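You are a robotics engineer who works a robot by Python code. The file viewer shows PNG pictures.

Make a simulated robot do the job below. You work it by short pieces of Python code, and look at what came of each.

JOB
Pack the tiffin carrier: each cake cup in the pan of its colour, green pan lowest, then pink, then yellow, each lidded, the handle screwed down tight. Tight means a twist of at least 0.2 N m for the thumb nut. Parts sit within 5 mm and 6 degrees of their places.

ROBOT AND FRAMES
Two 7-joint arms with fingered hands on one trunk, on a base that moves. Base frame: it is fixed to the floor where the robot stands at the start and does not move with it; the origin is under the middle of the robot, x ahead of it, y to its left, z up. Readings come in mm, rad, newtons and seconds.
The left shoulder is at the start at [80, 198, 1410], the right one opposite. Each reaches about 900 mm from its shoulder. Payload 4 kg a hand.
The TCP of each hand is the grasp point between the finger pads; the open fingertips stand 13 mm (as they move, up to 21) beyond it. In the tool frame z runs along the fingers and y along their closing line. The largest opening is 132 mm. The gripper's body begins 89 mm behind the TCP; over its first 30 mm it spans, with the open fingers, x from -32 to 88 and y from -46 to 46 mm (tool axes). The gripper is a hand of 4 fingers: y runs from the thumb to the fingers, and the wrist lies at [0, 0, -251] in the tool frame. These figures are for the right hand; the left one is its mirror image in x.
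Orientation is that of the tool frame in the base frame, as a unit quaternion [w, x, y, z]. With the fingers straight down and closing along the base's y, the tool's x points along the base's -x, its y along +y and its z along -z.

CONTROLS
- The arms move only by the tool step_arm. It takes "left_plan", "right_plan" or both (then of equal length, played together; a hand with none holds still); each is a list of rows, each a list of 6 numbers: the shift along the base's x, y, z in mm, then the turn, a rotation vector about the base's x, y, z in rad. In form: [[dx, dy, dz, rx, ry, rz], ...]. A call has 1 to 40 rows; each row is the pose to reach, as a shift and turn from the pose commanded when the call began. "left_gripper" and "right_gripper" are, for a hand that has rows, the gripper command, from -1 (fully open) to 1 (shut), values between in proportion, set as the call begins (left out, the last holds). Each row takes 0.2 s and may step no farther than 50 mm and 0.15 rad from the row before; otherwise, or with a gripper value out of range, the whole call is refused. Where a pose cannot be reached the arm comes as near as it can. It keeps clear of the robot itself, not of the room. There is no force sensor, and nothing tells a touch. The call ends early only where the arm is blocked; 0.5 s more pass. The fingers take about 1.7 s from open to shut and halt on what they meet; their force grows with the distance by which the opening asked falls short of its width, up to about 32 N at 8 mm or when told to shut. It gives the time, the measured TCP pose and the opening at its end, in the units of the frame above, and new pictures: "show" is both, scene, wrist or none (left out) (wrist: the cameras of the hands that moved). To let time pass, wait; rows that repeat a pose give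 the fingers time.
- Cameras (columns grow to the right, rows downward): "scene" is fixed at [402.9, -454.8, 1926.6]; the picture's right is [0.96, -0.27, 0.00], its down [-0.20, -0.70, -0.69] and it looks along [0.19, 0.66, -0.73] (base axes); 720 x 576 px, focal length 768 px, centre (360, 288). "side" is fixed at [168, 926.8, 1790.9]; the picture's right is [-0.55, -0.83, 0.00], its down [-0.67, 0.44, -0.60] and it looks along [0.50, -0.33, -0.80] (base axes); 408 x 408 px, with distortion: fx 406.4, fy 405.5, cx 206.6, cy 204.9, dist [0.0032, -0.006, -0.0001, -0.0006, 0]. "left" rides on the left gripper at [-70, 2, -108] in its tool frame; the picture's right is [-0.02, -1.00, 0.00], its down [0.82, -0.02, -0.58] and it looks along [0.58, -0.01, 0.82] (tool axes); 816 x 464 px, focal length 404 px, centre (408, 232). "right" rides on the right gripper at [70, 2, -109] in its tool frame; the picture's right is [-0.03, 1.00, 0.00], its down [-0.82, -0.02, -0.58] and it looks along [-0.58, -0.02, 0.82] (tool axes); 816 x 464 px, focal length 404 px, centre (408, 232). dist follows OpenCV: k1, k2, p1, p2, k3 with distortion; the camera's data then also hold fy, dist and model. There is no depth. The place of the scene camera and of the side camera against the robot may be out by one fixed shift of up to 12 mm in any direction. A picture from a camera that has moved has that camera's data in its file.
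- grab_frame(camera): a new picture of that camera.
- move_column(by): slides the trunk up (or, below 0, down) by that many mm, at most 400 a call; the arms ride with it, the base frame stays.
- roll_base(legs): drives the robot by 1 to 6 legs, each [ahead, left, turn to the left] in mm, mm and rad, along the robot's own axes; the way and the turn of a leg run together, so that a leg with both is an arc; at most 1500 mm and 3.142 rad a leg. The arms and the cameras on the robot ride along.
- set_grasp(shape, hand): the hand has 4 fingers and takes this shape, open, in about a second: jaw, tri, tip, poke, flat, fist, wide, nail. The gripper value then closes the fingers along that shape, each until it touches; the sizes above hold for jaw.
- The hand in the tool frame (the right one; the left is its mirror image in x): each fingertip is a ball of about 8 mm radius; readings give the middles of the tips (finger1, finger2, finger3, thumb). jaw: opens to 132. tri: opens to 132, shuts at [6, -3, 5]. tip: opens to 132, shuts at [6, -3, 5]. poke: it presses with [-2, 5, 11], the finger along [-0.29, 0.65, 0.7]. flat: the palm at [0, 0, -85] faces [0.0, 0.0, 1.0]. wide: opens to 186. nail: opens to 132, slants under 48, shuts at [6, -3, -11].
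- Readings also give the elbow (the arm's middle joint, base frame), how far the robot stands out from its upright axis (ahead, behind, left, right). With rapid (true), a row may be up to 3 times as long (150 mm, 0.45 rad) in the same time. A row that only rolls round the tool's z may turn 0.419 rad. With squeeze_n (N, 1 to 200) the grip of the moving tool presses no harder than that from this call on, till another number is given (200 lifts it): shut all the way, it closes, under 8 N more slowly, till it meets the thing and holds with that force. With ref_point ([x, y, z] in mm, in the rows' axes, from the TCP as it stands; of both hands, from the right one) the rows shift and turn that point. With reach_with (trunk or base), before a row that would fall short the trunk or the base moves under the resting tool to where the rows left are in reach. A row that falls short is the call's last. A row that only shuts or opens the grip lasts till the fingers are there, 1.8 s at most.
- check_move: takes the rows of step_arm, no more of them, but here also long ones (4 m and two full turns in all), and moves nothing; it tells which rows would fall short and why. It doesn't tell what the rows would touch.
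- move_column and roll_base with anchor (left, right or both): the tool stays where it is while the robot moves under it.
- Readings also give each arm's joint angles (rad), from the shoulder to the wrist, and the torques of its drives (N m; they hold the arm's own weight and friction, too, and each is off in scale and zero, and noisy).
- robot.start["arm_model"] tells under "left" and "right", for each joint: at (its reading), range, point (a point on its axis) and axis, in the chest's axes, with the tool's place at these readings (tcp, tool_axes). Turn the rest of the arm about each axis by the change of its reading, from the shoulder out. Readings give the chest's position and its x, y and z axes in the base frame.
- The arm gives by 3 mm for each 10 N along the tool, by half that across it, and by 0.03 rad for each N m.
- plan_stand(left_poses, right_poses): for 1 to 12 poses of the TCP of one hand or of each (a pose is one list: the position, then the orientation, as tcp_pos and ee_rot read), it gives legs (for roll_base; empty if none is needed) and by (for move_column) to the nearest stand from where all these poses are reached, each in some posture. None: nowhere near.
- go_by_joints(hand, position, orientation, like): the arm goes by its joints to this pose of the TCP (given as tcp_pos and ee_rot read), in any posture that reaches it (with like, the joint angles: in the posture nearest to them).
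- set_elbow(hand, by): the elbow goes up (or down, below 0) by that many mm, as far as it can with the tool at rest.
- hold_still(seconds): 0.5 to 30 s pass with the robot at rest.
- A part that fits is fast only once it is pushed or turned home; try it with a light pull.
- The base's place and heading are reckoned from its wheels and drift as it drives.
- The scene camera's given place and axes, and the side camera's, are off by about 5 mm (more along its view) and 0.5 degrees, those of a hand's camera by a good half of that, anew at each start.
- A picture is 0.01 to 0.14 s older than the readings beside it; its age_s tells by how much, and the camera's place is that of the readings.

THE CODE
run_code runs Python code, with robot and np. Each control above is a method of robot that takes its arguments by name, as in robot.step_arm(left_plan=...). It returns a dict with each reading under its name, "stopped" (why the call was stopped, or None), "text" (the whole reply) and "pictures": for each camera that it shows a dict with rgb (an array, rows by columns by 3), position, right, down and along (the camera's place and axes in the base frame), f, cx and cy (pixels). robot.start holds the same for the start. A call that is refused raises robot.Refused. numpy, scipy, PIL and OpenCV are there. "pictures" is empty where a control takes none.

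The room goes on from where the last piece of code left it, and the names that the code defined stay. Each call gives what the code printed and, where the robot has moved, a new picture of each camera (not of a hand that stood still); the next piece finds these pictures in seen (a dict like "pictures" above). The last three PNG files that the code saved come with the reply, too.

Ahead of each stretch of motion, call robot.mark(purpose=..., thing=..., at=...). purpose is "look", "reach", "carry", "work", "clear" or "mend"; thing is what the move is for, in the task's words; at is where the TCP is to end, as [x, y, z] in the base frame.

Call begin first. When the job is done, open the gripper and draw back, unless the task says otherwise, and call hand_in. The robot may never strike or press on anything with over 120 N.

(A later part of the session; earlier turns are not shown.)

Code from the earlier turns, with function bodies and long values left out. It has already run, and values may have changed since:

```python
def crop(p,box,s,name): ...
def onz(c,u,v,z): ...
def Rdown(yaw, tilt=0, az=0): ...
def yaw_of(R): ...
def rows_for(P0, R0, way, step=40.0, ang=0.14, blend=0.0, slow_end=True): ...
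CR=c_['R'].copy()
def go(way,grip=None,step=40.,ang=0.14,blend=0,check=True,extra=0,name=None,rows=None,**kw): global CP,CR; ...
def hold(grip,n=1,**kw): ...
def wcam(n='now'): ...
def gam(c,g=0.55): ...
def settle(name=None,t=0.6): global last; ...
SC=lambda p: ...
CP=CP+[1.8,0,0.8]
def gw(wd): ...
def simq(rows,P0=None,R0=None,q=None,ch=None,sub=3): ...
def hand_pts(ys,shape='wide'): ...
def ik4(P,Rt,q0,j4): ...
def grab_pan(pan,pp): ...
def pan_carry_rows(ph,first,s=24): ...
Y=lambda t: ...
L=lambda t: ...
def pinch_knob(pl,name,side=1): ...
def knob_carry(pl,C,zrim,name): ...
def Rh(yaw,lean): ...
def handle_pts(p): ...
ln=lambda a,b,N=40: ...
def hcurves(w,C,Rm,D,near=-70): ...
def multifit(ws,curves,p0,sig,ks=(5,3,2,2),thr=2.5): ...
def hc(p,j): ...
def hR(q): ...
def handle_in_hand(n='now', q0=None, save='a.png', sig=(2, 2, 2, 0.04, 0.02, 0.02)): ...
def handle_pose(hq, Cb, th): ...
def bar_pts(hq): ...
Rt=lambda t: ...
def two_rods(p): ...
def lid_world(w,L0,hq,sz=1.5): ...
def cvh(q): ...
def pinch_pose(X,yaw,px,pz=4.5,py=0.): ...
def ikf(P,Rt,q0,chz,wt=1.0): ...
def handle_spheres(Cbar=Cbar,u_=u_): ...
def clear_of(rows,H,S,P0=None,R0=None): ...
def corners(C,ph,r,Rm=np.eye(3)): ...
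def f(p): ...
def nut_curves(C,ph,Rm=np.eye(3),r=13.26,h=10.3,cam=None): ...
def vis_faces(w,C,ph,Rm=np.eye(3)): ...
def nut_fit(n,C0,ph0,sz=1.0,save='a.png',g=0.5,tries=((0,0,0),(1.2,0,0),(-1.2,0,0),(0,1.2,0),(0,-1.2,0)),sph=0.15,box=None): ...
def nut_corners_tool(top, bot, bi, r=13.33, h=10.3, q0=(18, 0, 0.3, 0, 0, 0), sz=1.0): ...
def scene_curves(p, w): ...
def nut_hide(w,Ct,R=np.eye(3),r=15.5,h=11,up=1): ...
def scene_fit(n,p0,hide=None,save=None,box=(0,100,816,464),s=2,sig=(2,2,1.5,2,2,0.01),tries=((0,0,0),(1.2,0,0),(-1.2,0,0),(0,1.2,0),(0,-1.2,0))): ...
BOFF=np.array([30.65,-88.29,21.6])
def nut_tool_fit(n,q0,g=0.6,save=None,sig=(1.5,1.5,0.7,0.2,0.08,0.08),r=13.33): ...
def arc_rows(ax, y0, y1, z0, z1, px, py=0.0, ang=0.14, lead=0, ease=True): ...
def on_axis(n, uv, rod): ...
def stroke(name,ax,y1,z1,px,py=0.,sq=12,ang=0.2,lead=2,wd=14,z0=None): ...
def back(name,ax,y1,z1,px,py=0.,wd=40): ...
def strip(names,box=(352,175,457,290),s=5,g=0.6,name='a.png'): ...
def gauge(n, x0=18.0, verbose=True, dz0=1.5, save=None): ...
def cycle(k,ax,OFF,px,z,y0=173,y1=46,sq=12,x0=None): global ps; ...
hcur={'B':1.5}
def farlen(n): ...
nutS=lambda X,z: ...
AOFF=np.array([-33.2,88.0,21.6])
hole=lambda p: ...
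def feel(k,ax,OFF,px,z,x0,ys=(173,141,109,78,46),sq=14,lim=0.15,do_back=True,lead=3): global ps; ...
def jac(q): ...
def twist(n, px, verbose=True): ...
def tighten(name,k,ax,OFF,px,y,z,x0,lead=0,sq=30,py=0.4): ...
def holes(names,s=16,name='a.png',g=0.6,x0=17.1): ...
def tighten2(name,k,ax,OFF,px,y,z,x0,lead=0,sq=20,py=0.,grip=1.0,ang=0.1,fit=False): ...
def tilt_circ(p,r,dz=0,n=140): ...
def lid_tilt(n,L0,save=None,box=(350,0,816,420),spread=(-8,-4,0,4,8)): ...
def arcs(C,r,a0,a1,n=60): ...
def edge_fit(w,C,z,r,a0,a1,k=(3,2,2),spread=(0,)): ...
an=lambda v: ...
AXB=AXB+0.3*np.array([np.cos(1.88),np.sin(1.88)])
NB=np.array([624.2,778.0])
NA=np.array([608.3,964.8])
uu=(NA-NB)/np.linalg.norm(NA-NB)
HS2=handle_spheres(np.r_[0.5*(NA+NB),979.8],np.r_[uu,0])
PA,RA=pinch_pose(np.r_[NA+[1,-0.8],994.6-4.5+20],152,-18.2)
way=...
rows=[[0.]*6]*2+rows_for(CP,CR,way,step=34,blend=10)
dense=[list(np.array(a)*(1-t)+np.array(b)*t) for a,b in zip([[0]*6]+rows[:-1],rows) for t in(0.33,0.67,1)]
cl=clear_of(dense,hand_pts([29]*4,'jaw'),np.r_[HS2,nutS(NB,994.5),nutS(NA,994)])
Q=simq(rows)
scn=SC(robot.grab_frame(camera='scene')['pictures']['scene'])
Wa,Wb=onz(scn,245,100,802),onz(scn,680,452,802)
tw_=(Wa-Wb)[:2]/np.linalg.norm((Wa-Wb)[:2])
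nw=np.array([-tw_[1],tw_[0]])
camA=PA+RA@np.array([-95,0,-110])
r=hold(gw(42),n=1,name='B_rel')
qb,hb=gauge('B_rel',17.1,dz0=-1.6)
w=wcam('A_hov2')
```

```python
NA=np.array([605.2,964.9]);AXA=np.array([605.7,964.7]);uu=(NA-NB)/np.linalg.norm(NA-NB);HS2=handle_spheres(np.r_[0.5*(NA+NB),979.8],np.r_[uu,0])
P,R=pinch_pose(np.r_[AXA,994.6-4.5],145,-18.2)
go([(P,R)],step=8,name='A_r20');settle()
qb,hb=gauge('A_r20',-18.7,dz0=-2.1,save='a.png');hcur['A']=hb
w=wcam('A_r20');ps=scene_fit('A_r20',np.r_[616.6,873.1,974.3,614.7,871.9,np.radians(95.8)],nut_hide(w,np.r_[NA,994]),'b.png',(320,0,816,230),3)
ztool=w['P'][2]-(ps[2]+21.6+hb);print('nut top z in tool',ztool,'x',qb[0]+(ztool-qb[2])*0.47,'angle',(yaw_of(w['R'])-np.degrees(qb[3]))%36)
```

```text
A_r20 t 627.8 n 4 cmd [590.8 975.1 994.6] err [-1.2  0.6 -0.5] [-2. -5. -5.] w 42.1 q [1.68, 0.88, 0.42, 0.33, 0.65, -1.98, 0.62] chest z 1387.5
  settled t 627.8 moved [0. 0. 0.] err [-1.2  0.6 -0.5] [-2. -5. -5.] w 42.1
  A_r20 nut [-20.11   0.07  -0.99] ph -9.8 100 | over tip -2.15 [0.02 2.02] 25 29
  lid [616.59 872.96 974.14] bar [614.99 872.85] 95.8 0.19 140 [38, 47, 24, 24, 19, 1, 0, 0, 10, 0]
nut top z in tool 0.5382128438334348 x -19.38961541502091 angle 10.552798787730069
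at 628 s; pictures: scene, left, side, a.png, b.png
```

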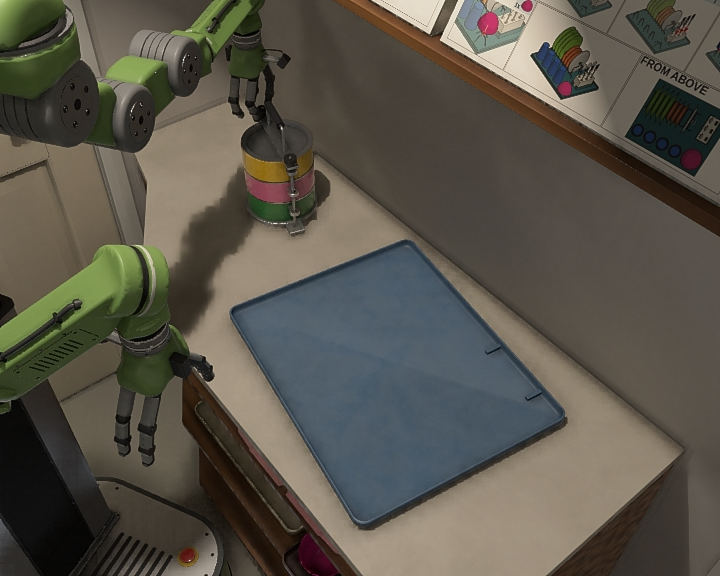

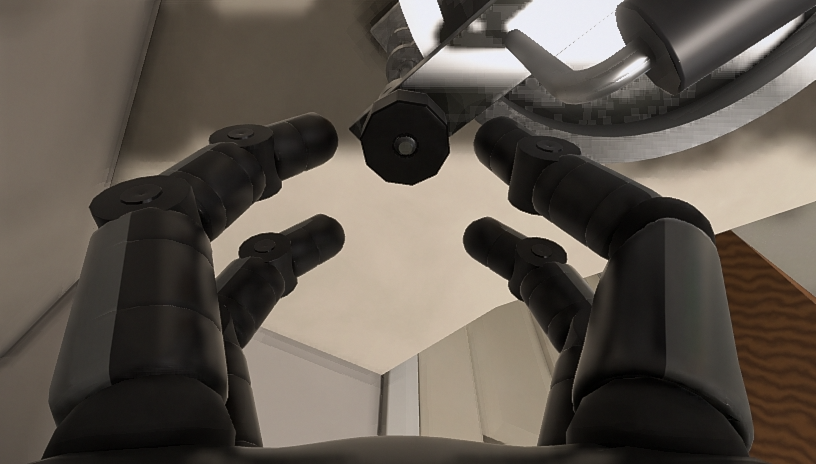

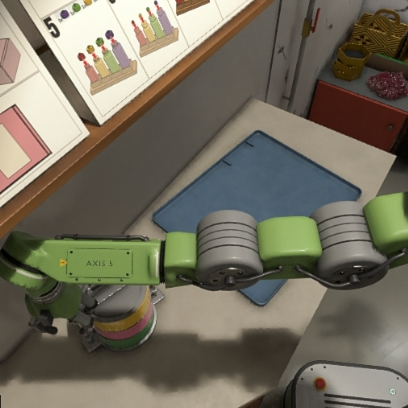

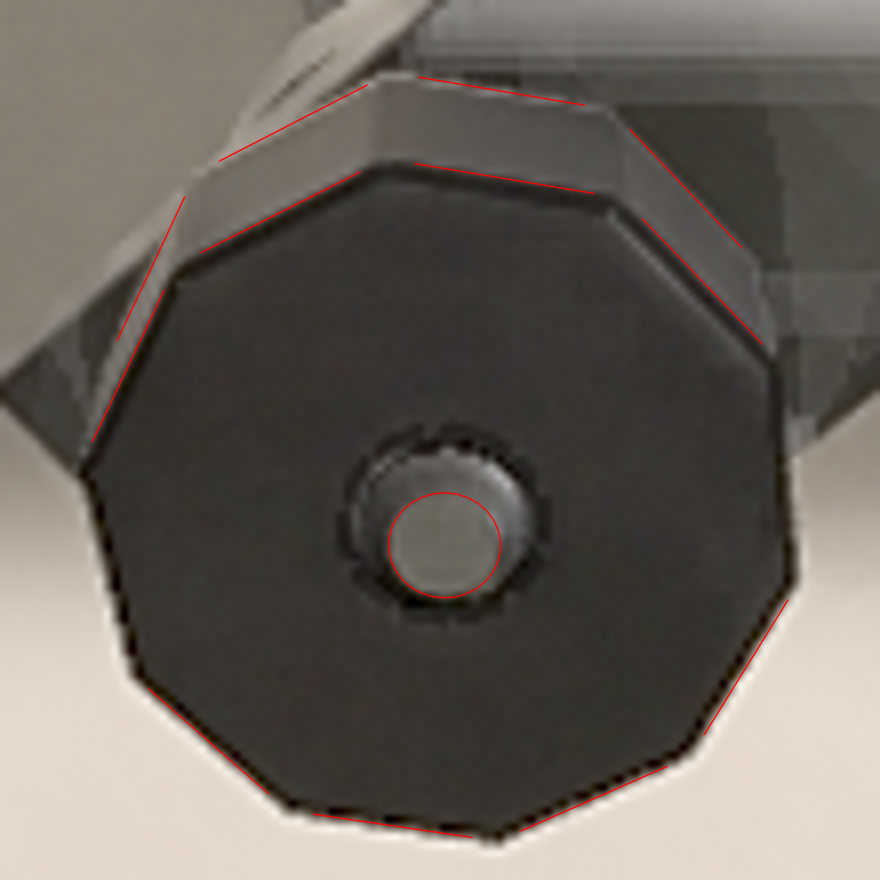

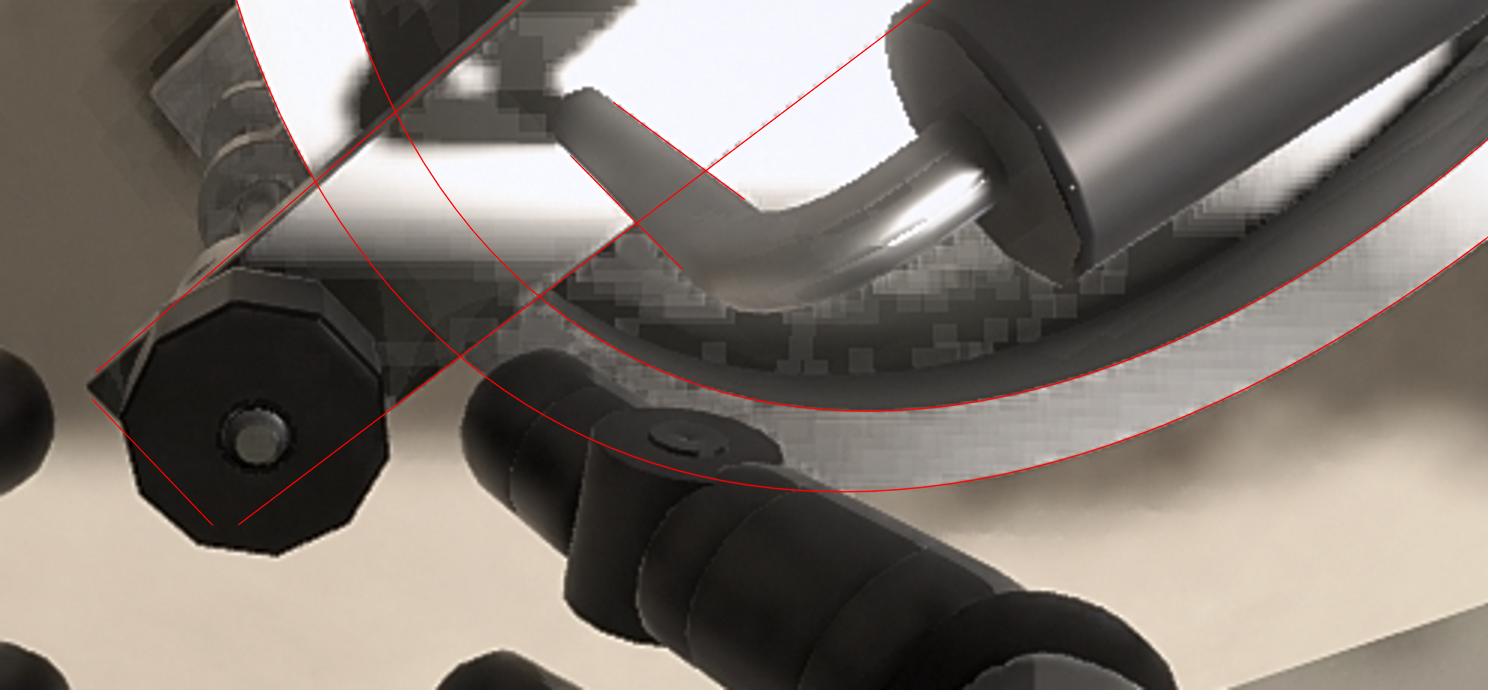

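```python
AXA=AXA-0.8*CR[:2,0]
robot.mark(purpose='work',thing='thumb nut',at=[float(x) for x in pinch_pose(np.r_[AXA,990],137,-18.2)[0]])
tighten2('A_g1','A',AXA,AOFF,-18.2,138,994.5,-18.7,lead=4,sq=30,grip=gw(9),ang=0.05,fit=True)
strip(['A_r20','A_g1'],box=(330,60,480,210),s=5)
```

```text
A_g1 t 630.1 n 8 cmd [592.8 976.4 994.5] err [-1.3  2.6  0.2] [-2.  1. -0.] w 14.3 q [1.68, 0.92, 0.35, 0.33, 0.64, -1.96, 0.5] chest z 1387.1
   tq [-0.21 14.67 15.28  9.05  0.15  0.55  0.01] [[-18.6, 15.1, 5.4], [18.4, 5.3, 1.0], [18.6, -5.0, 1.1], [-19.3, -15.0, 4.7]]
  A_g1 nut [-19.56  -0.04  -1.28] ph 19.1 91 | over tip -2.08 [0.02 2.06] 25 28
  A_g1 j7 0.01 force (tool) [-0.   2.6] twist 0.037
  lid [616.76 874.51 975.58] bar [615.99 874.63] 96.4 0.22 145 [51, 45, 24, 24, 14, 0, 0, 0, 15, 0]
  => nut angle 10.9
at 630 s; pictures: scene, left, side, a.png
```

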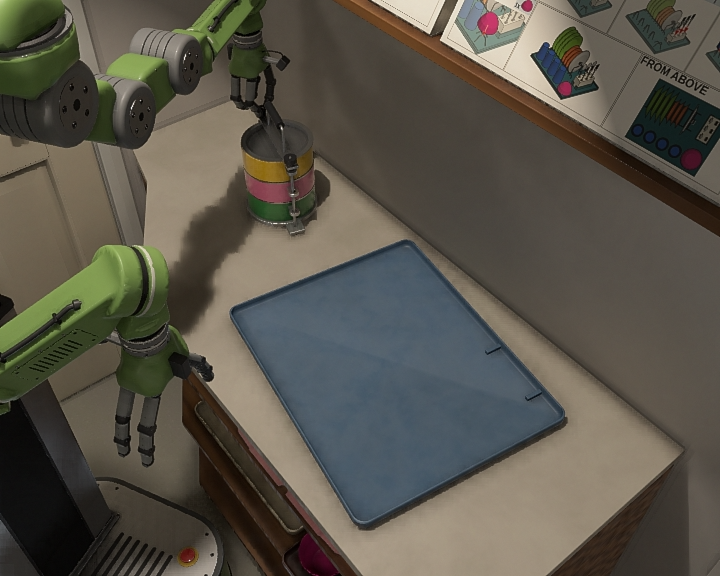

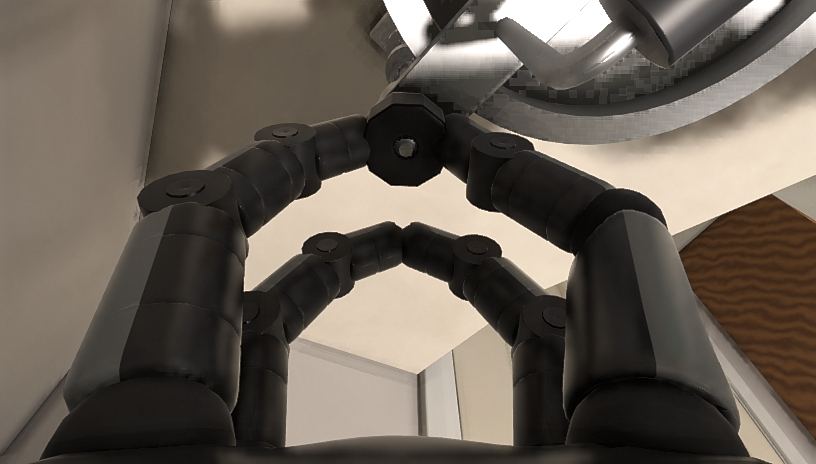

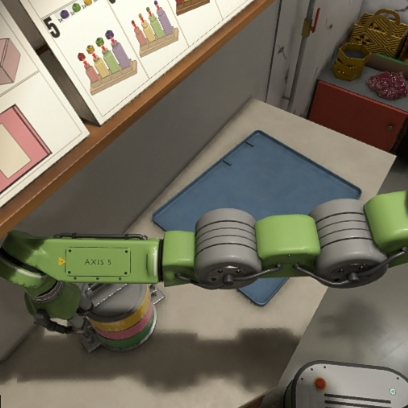

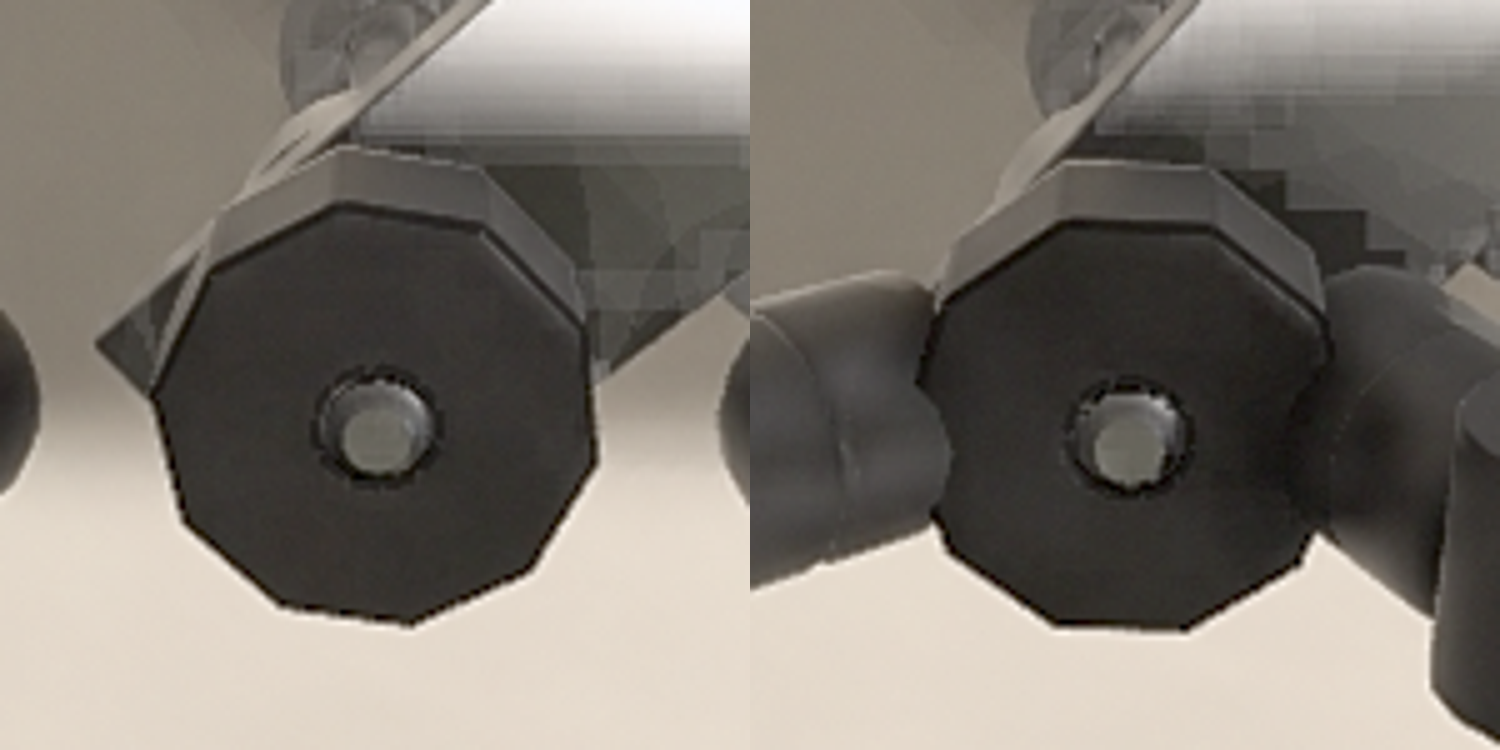

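```python
print(robot.check_move(left_plan=arc_rows(AXA,138,118,994.5,994.5,-18.2,0,ang=0.1))['text'][:60])
tighten2('A_g2','A',AXA,AOFF,-18.2,128,994.5,-18.7,sq=30,grip=gw(9),ang=0.1,fit=True)
strip(['A_g1','A_g2'],box=(330,60,480,210),s=5)
```

```text
every row is in reach
left fingertips at the last pose, as n
A_g2 t 631.1 n 3 cmd [595.2 978.6 994.5] err [-2.   1.7 -1.4] [-1. -2.  7.] w 14.0 q [1.68, 0.96, 0.3, 0.34, 0.64, -1.95, 0.33] chest z 1387.1
   tq [-0.57 16.29 15.01  8.64  0.2   0.49 -0.24] [[-18.6, 15.1, 5.4], [18.4, 5.3, 1.0], [18.6, -5.0, 1.1], [-21.7, -14.8, 5.9]]
  A_g2 nut [-19.8   -0.07  -1.26] ph 9.1 91 | over tip -2.18 [0.06 2.01] 29 31
  A_g2 j7 -0.24 force (tool) [0.3 2.8] twist 0.291
  lid [616.36 873.45 973.78] bar [616.12 873.4 ] 96.99 0.27 135 [49, 35, 24, 20, 14, 0, 0, 0, 12, 0]
  => nut angle 11.3
at 631 s; pictures: scene, left, side, a.png
```

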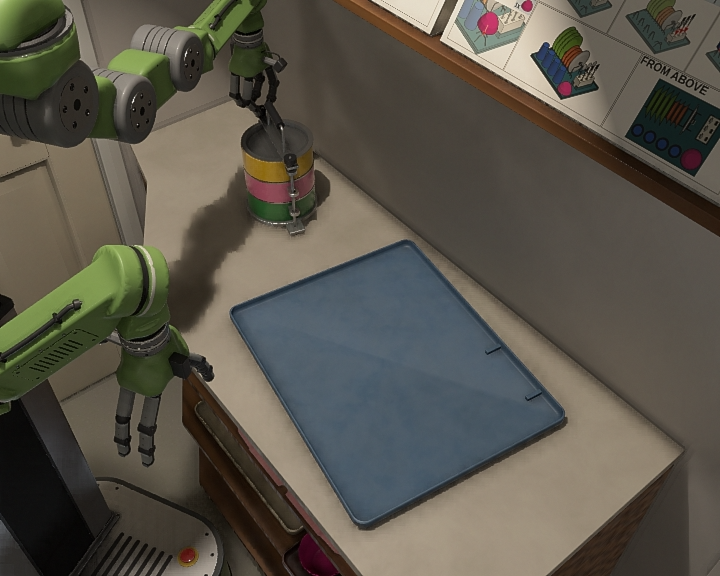

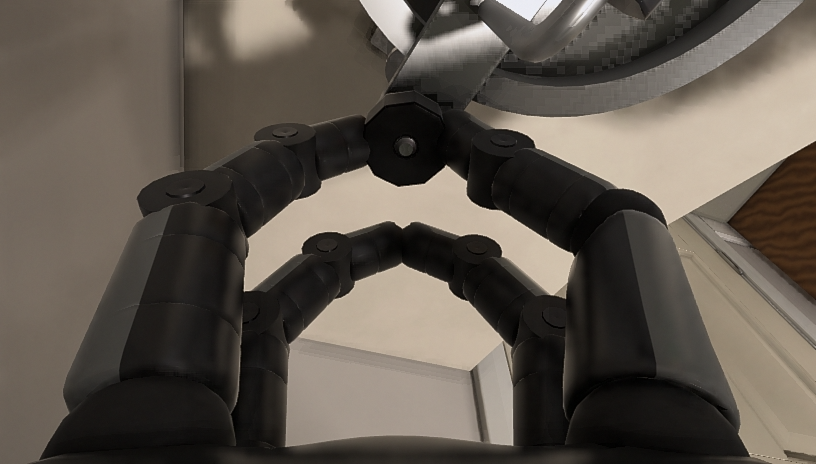

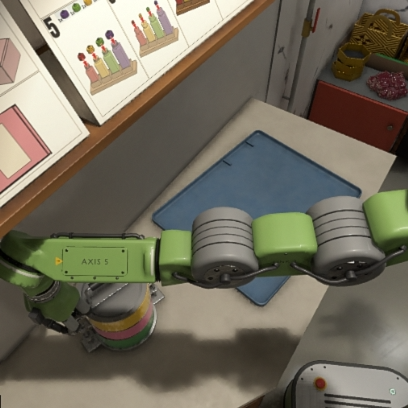

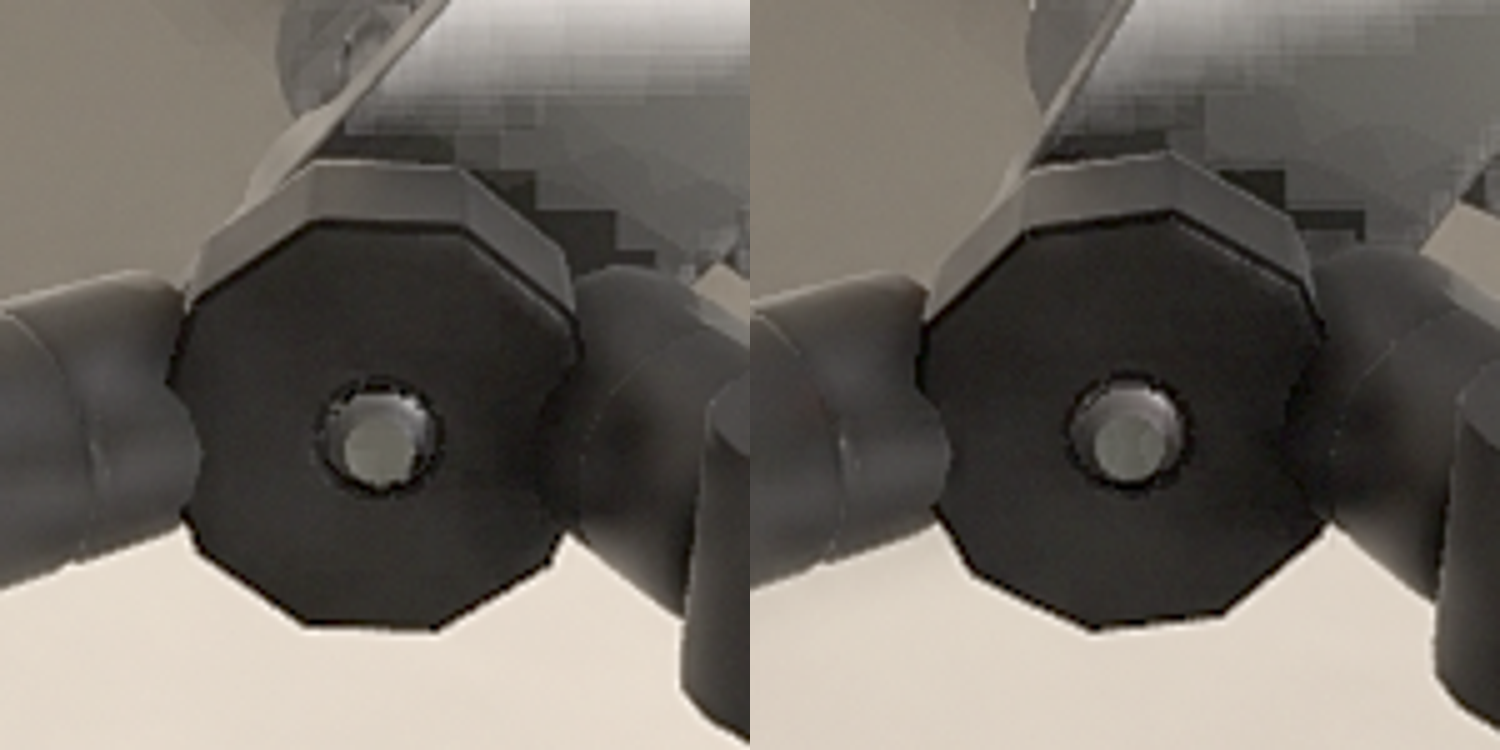

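```python
way=[(CP+[0,0,22],CR),(np.array([545,975,1022.]),CR),(np.array([490,900,1035.]),Rdown(122)),(np.array([465,815,1045.]),Rdown(116))]
rows=rows_for(CP,CR,way,step=32,blend=10)
dense=[list(np.array(a)*(1-t)+np.array(b)*t) for a,b in zip([[0]*6]+rows[:-1],rows) for t in(0.33,0.67,1)]
S_=np.r_[HS2,nutS(NB,994.5),nutS(NA,994)]
print(len(rows),clear_of(dense,hand_pts([30]*4,'jaw'),S_),clear_of(rows,hand_pts([60]*4,'jaw'),S_));Q=simq(rows);print(np.round(Q,2))
print(robot.check_move(left_plan=rows)['text'][:40])
robot.mark(purpose='clear',thing='thumb nut',at=[465.,815.,1045.])
r=hold(gw(44),n=1,name='A_rel2');print(r['left_fingertips']);assert (abs(np.array(r['left_fingertips'])[:,1])>25).all()
qb,hb=gauge('A_rel2',-18.7,dz0=-2.1);w=wcam('A_rel2');print('angle',(yaw_of(w['R'])-np.degrees(qb[3]))%36)
scene_fit('A_rel2',ps,nut_hide(w,np.r_[NA,994]))
```

```text
9 [ 9. 11. 15. 12. 12. 14. 16. 20. 25. 31. 38. 42. 43. 46. 49. 52. 57. 63. 67. 71. 75. 79. 83. 87. 89. 90. 92.] [39. 26. 20. 26. 39. 47. 59. 71. 76.]
[[ 1.68  0.93  0.38  0.33  0.67 -2.02  0.36]
 [ 1.72  0.77  0.57  0.38  0.73 -2.13  0.38]
 [ 1.75  0.59  0.76  0.44  0.8  -2.24  0.41]
 [ 1.76  0.4   0.95  0.5   0.87 -2.35  0.44]
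 [ 1.76  0.22  1.12  0.56  0.94 -2.44  0.46]
 [ 1.76  0.05  1.27  0.61  0.99 -2.51  0.48]
 [ 1.74 -0.11  1.41  0.67  1.04 -2.57  0.51]
 [ 1.73 -0.28  1.53  0.73  1.08 -2.62  0.53]
 [ 1.72 -0.35  1.58  0.76  1.09 -2.63  0.54]]
every row is in reach
left fingertips at
A_rel2 t 633.2 n 1 cmd [595.2 978.6 994.5] err [-0.2  1.4  0.3] [-1. -1. -0.] w 44.6 q [1.68, 0.96, 0.31, 0.34, 0.64, -1.96, 0.32] chest z 1387.5
[[-18.0, 30.2, 4.6], [17.9, 29.1, 4.6], [17.8, -28.1, 4.6], [-18.3, -29.9, 5.0]]
  A_rel2 nut [-19.05  -1.32  -0.77] ph 8.8 104 | over tip -2.14 [0.01 2.02] 25 30
angle 11.151448272072642
  lid [616.5  872.96 974.97] bar [615.7  872.86] 96.4 0.26 141 [48, 35, 23, 24, 14, 0, 0, 0, 9, 0]
at 633 s; pictures: scene, left, side
```

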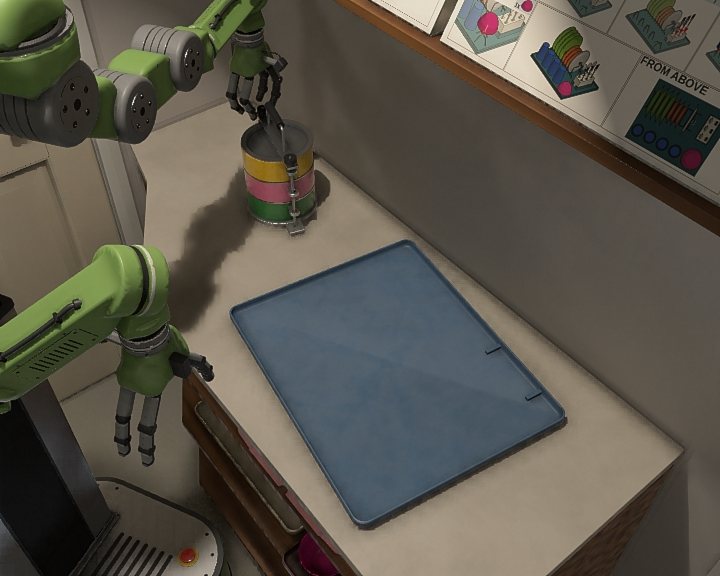

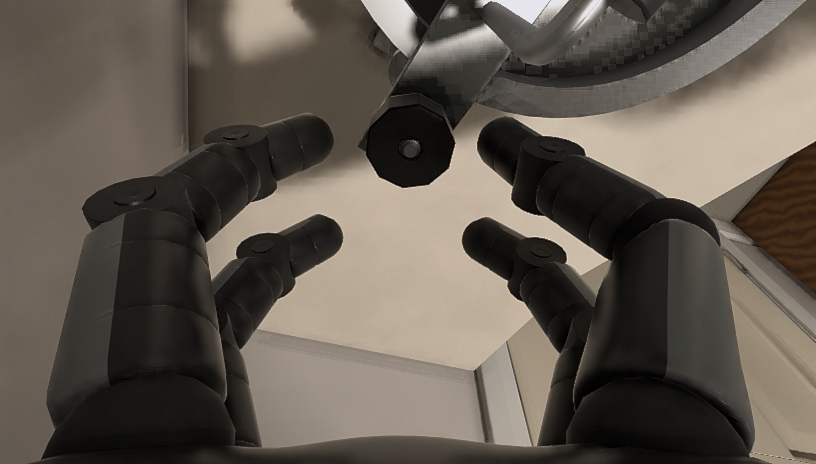

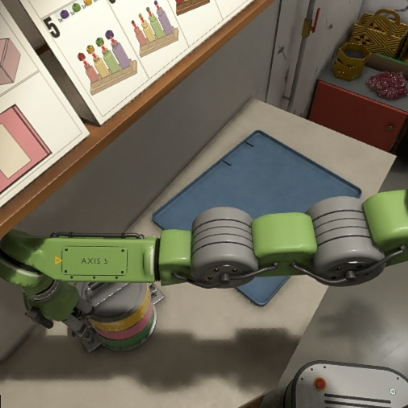

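```python
go(None,rows=rows,grip=gw(104),name='end')
sc=robot.grab_frame(camera='scene')['pictures']['scene'];sd=robot.grab_frame(camera='side')['pictures']['side']
crop(gam(sc,0.75),(220,85,340,250),8,'a.png');crop(gam(sd,0.8),(50,220,190,370),7,'b.png')
print(last['left_fingertips'],last['left_tcp_pos'],last['right_tcp_pos'])
```

```text
end t 635.5 n 9 cmd [ 465.  815. 1045.] err [-0.7  0.8 -0. ] [ 3. -5. -4.] w 101.9 q [1.72, -0.34, 1.53, 0.8, 1.09, -2.63, 0.52] chest z 1392.1
[[-17.7, 59.6, 5.0], [17.7, 59.1, 6.0], [17.9, -60.2, 4.5], [-18.9, -59.9, 5.6]] [464.3, 816.2, 1045.4] [324.8, 194.2, 1056.2]
at 635 s; pictures: scene, left, side, a.png, b.png
```

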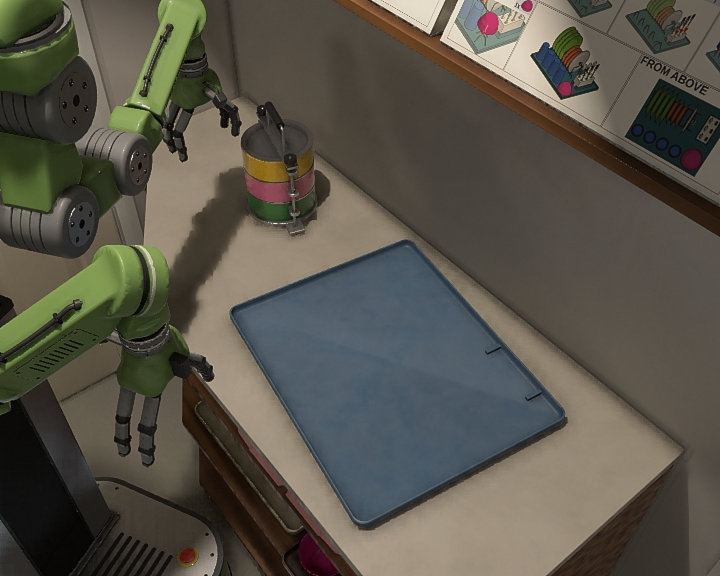

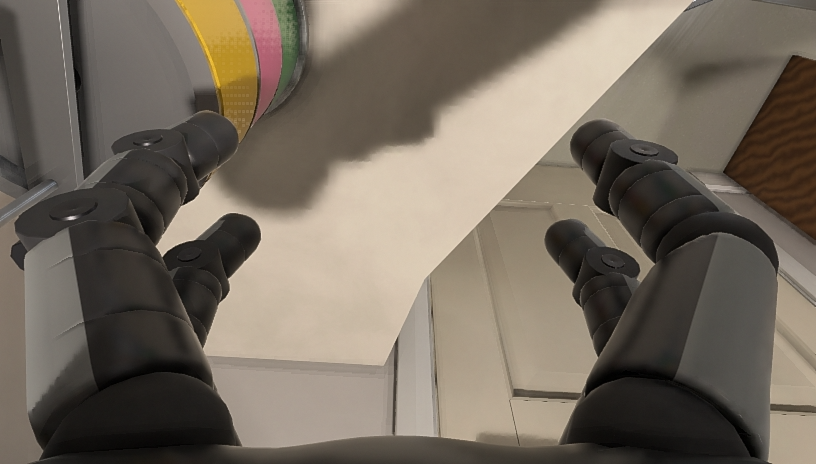

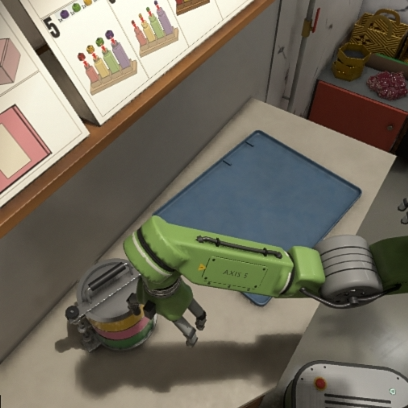

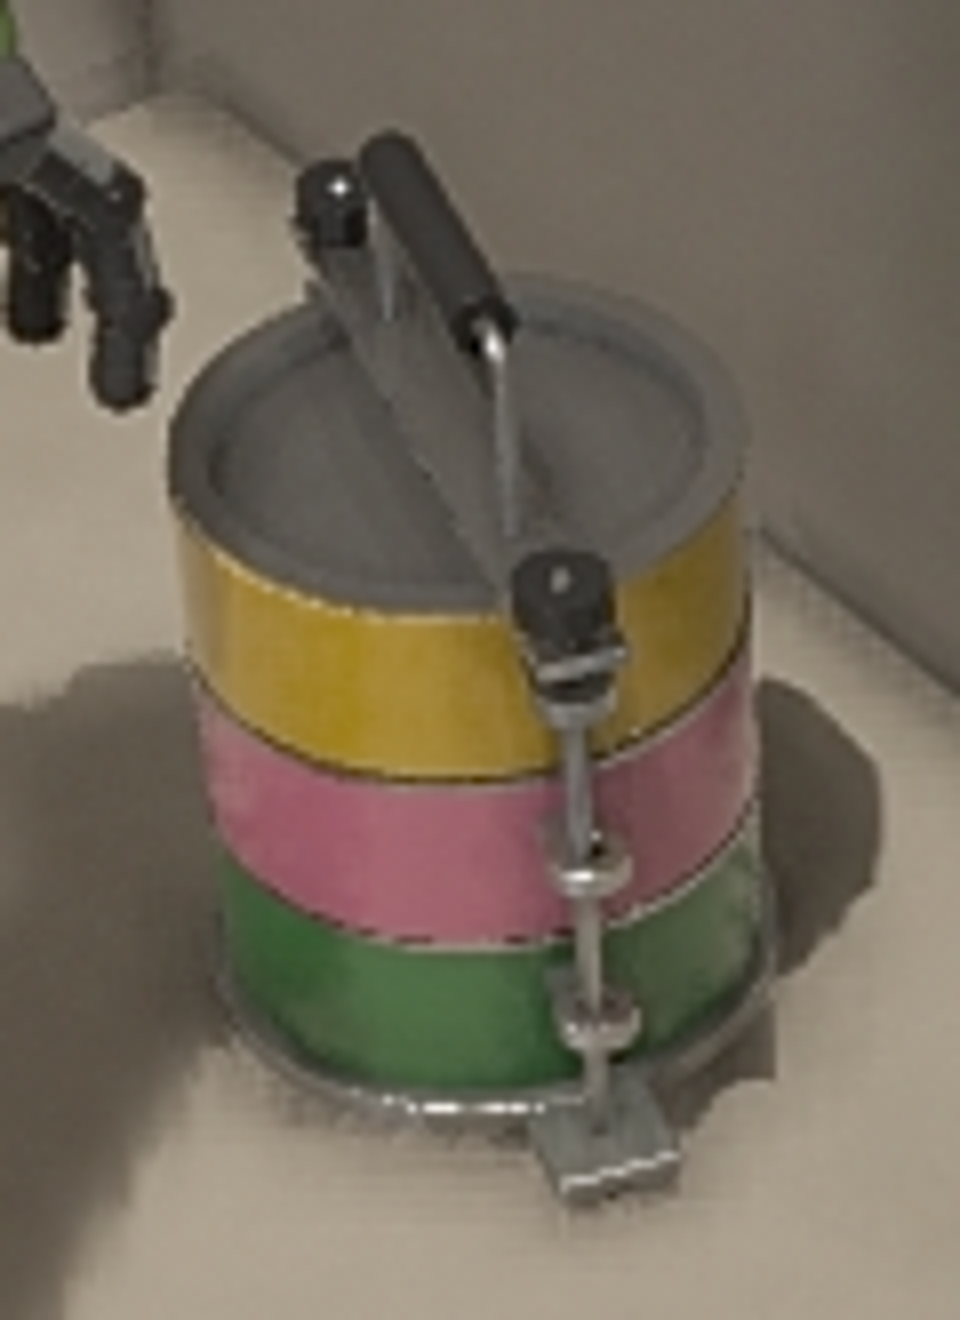

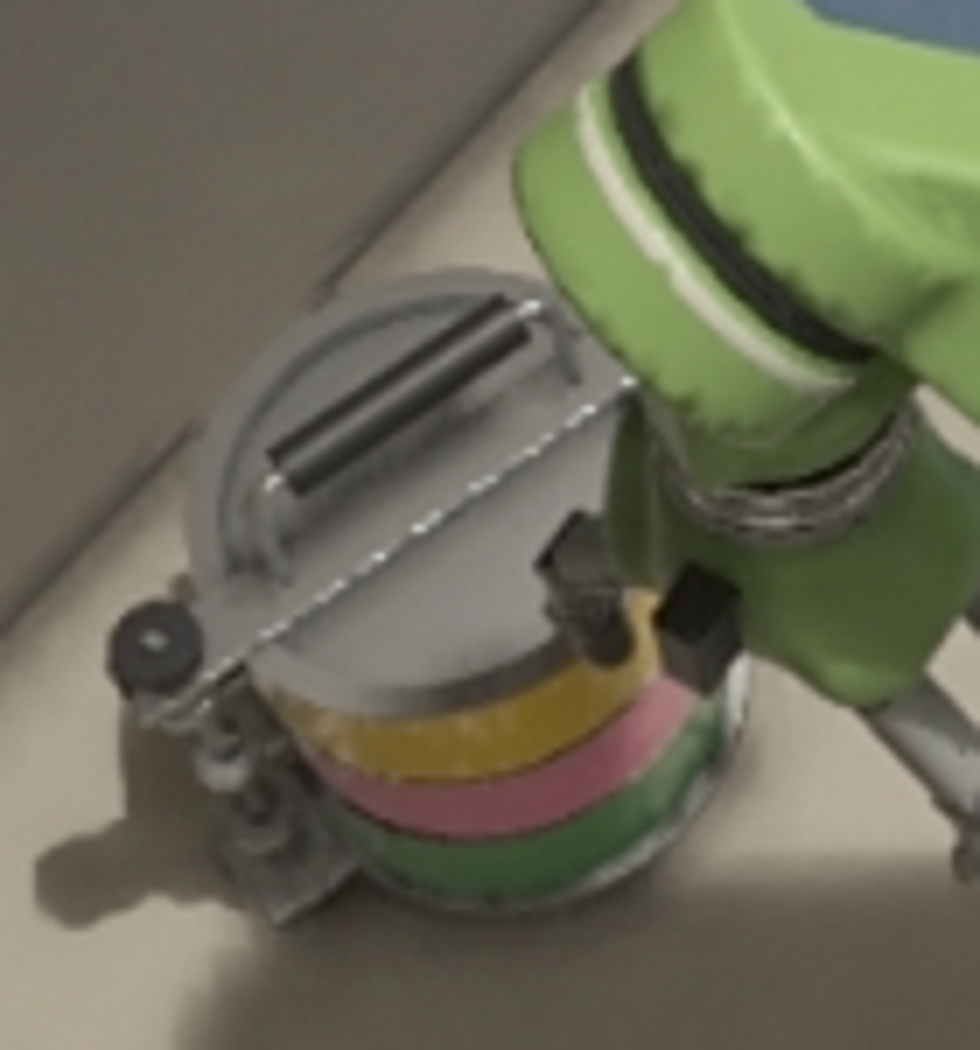

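Request:
hand_in()

```text
Handed in.
```

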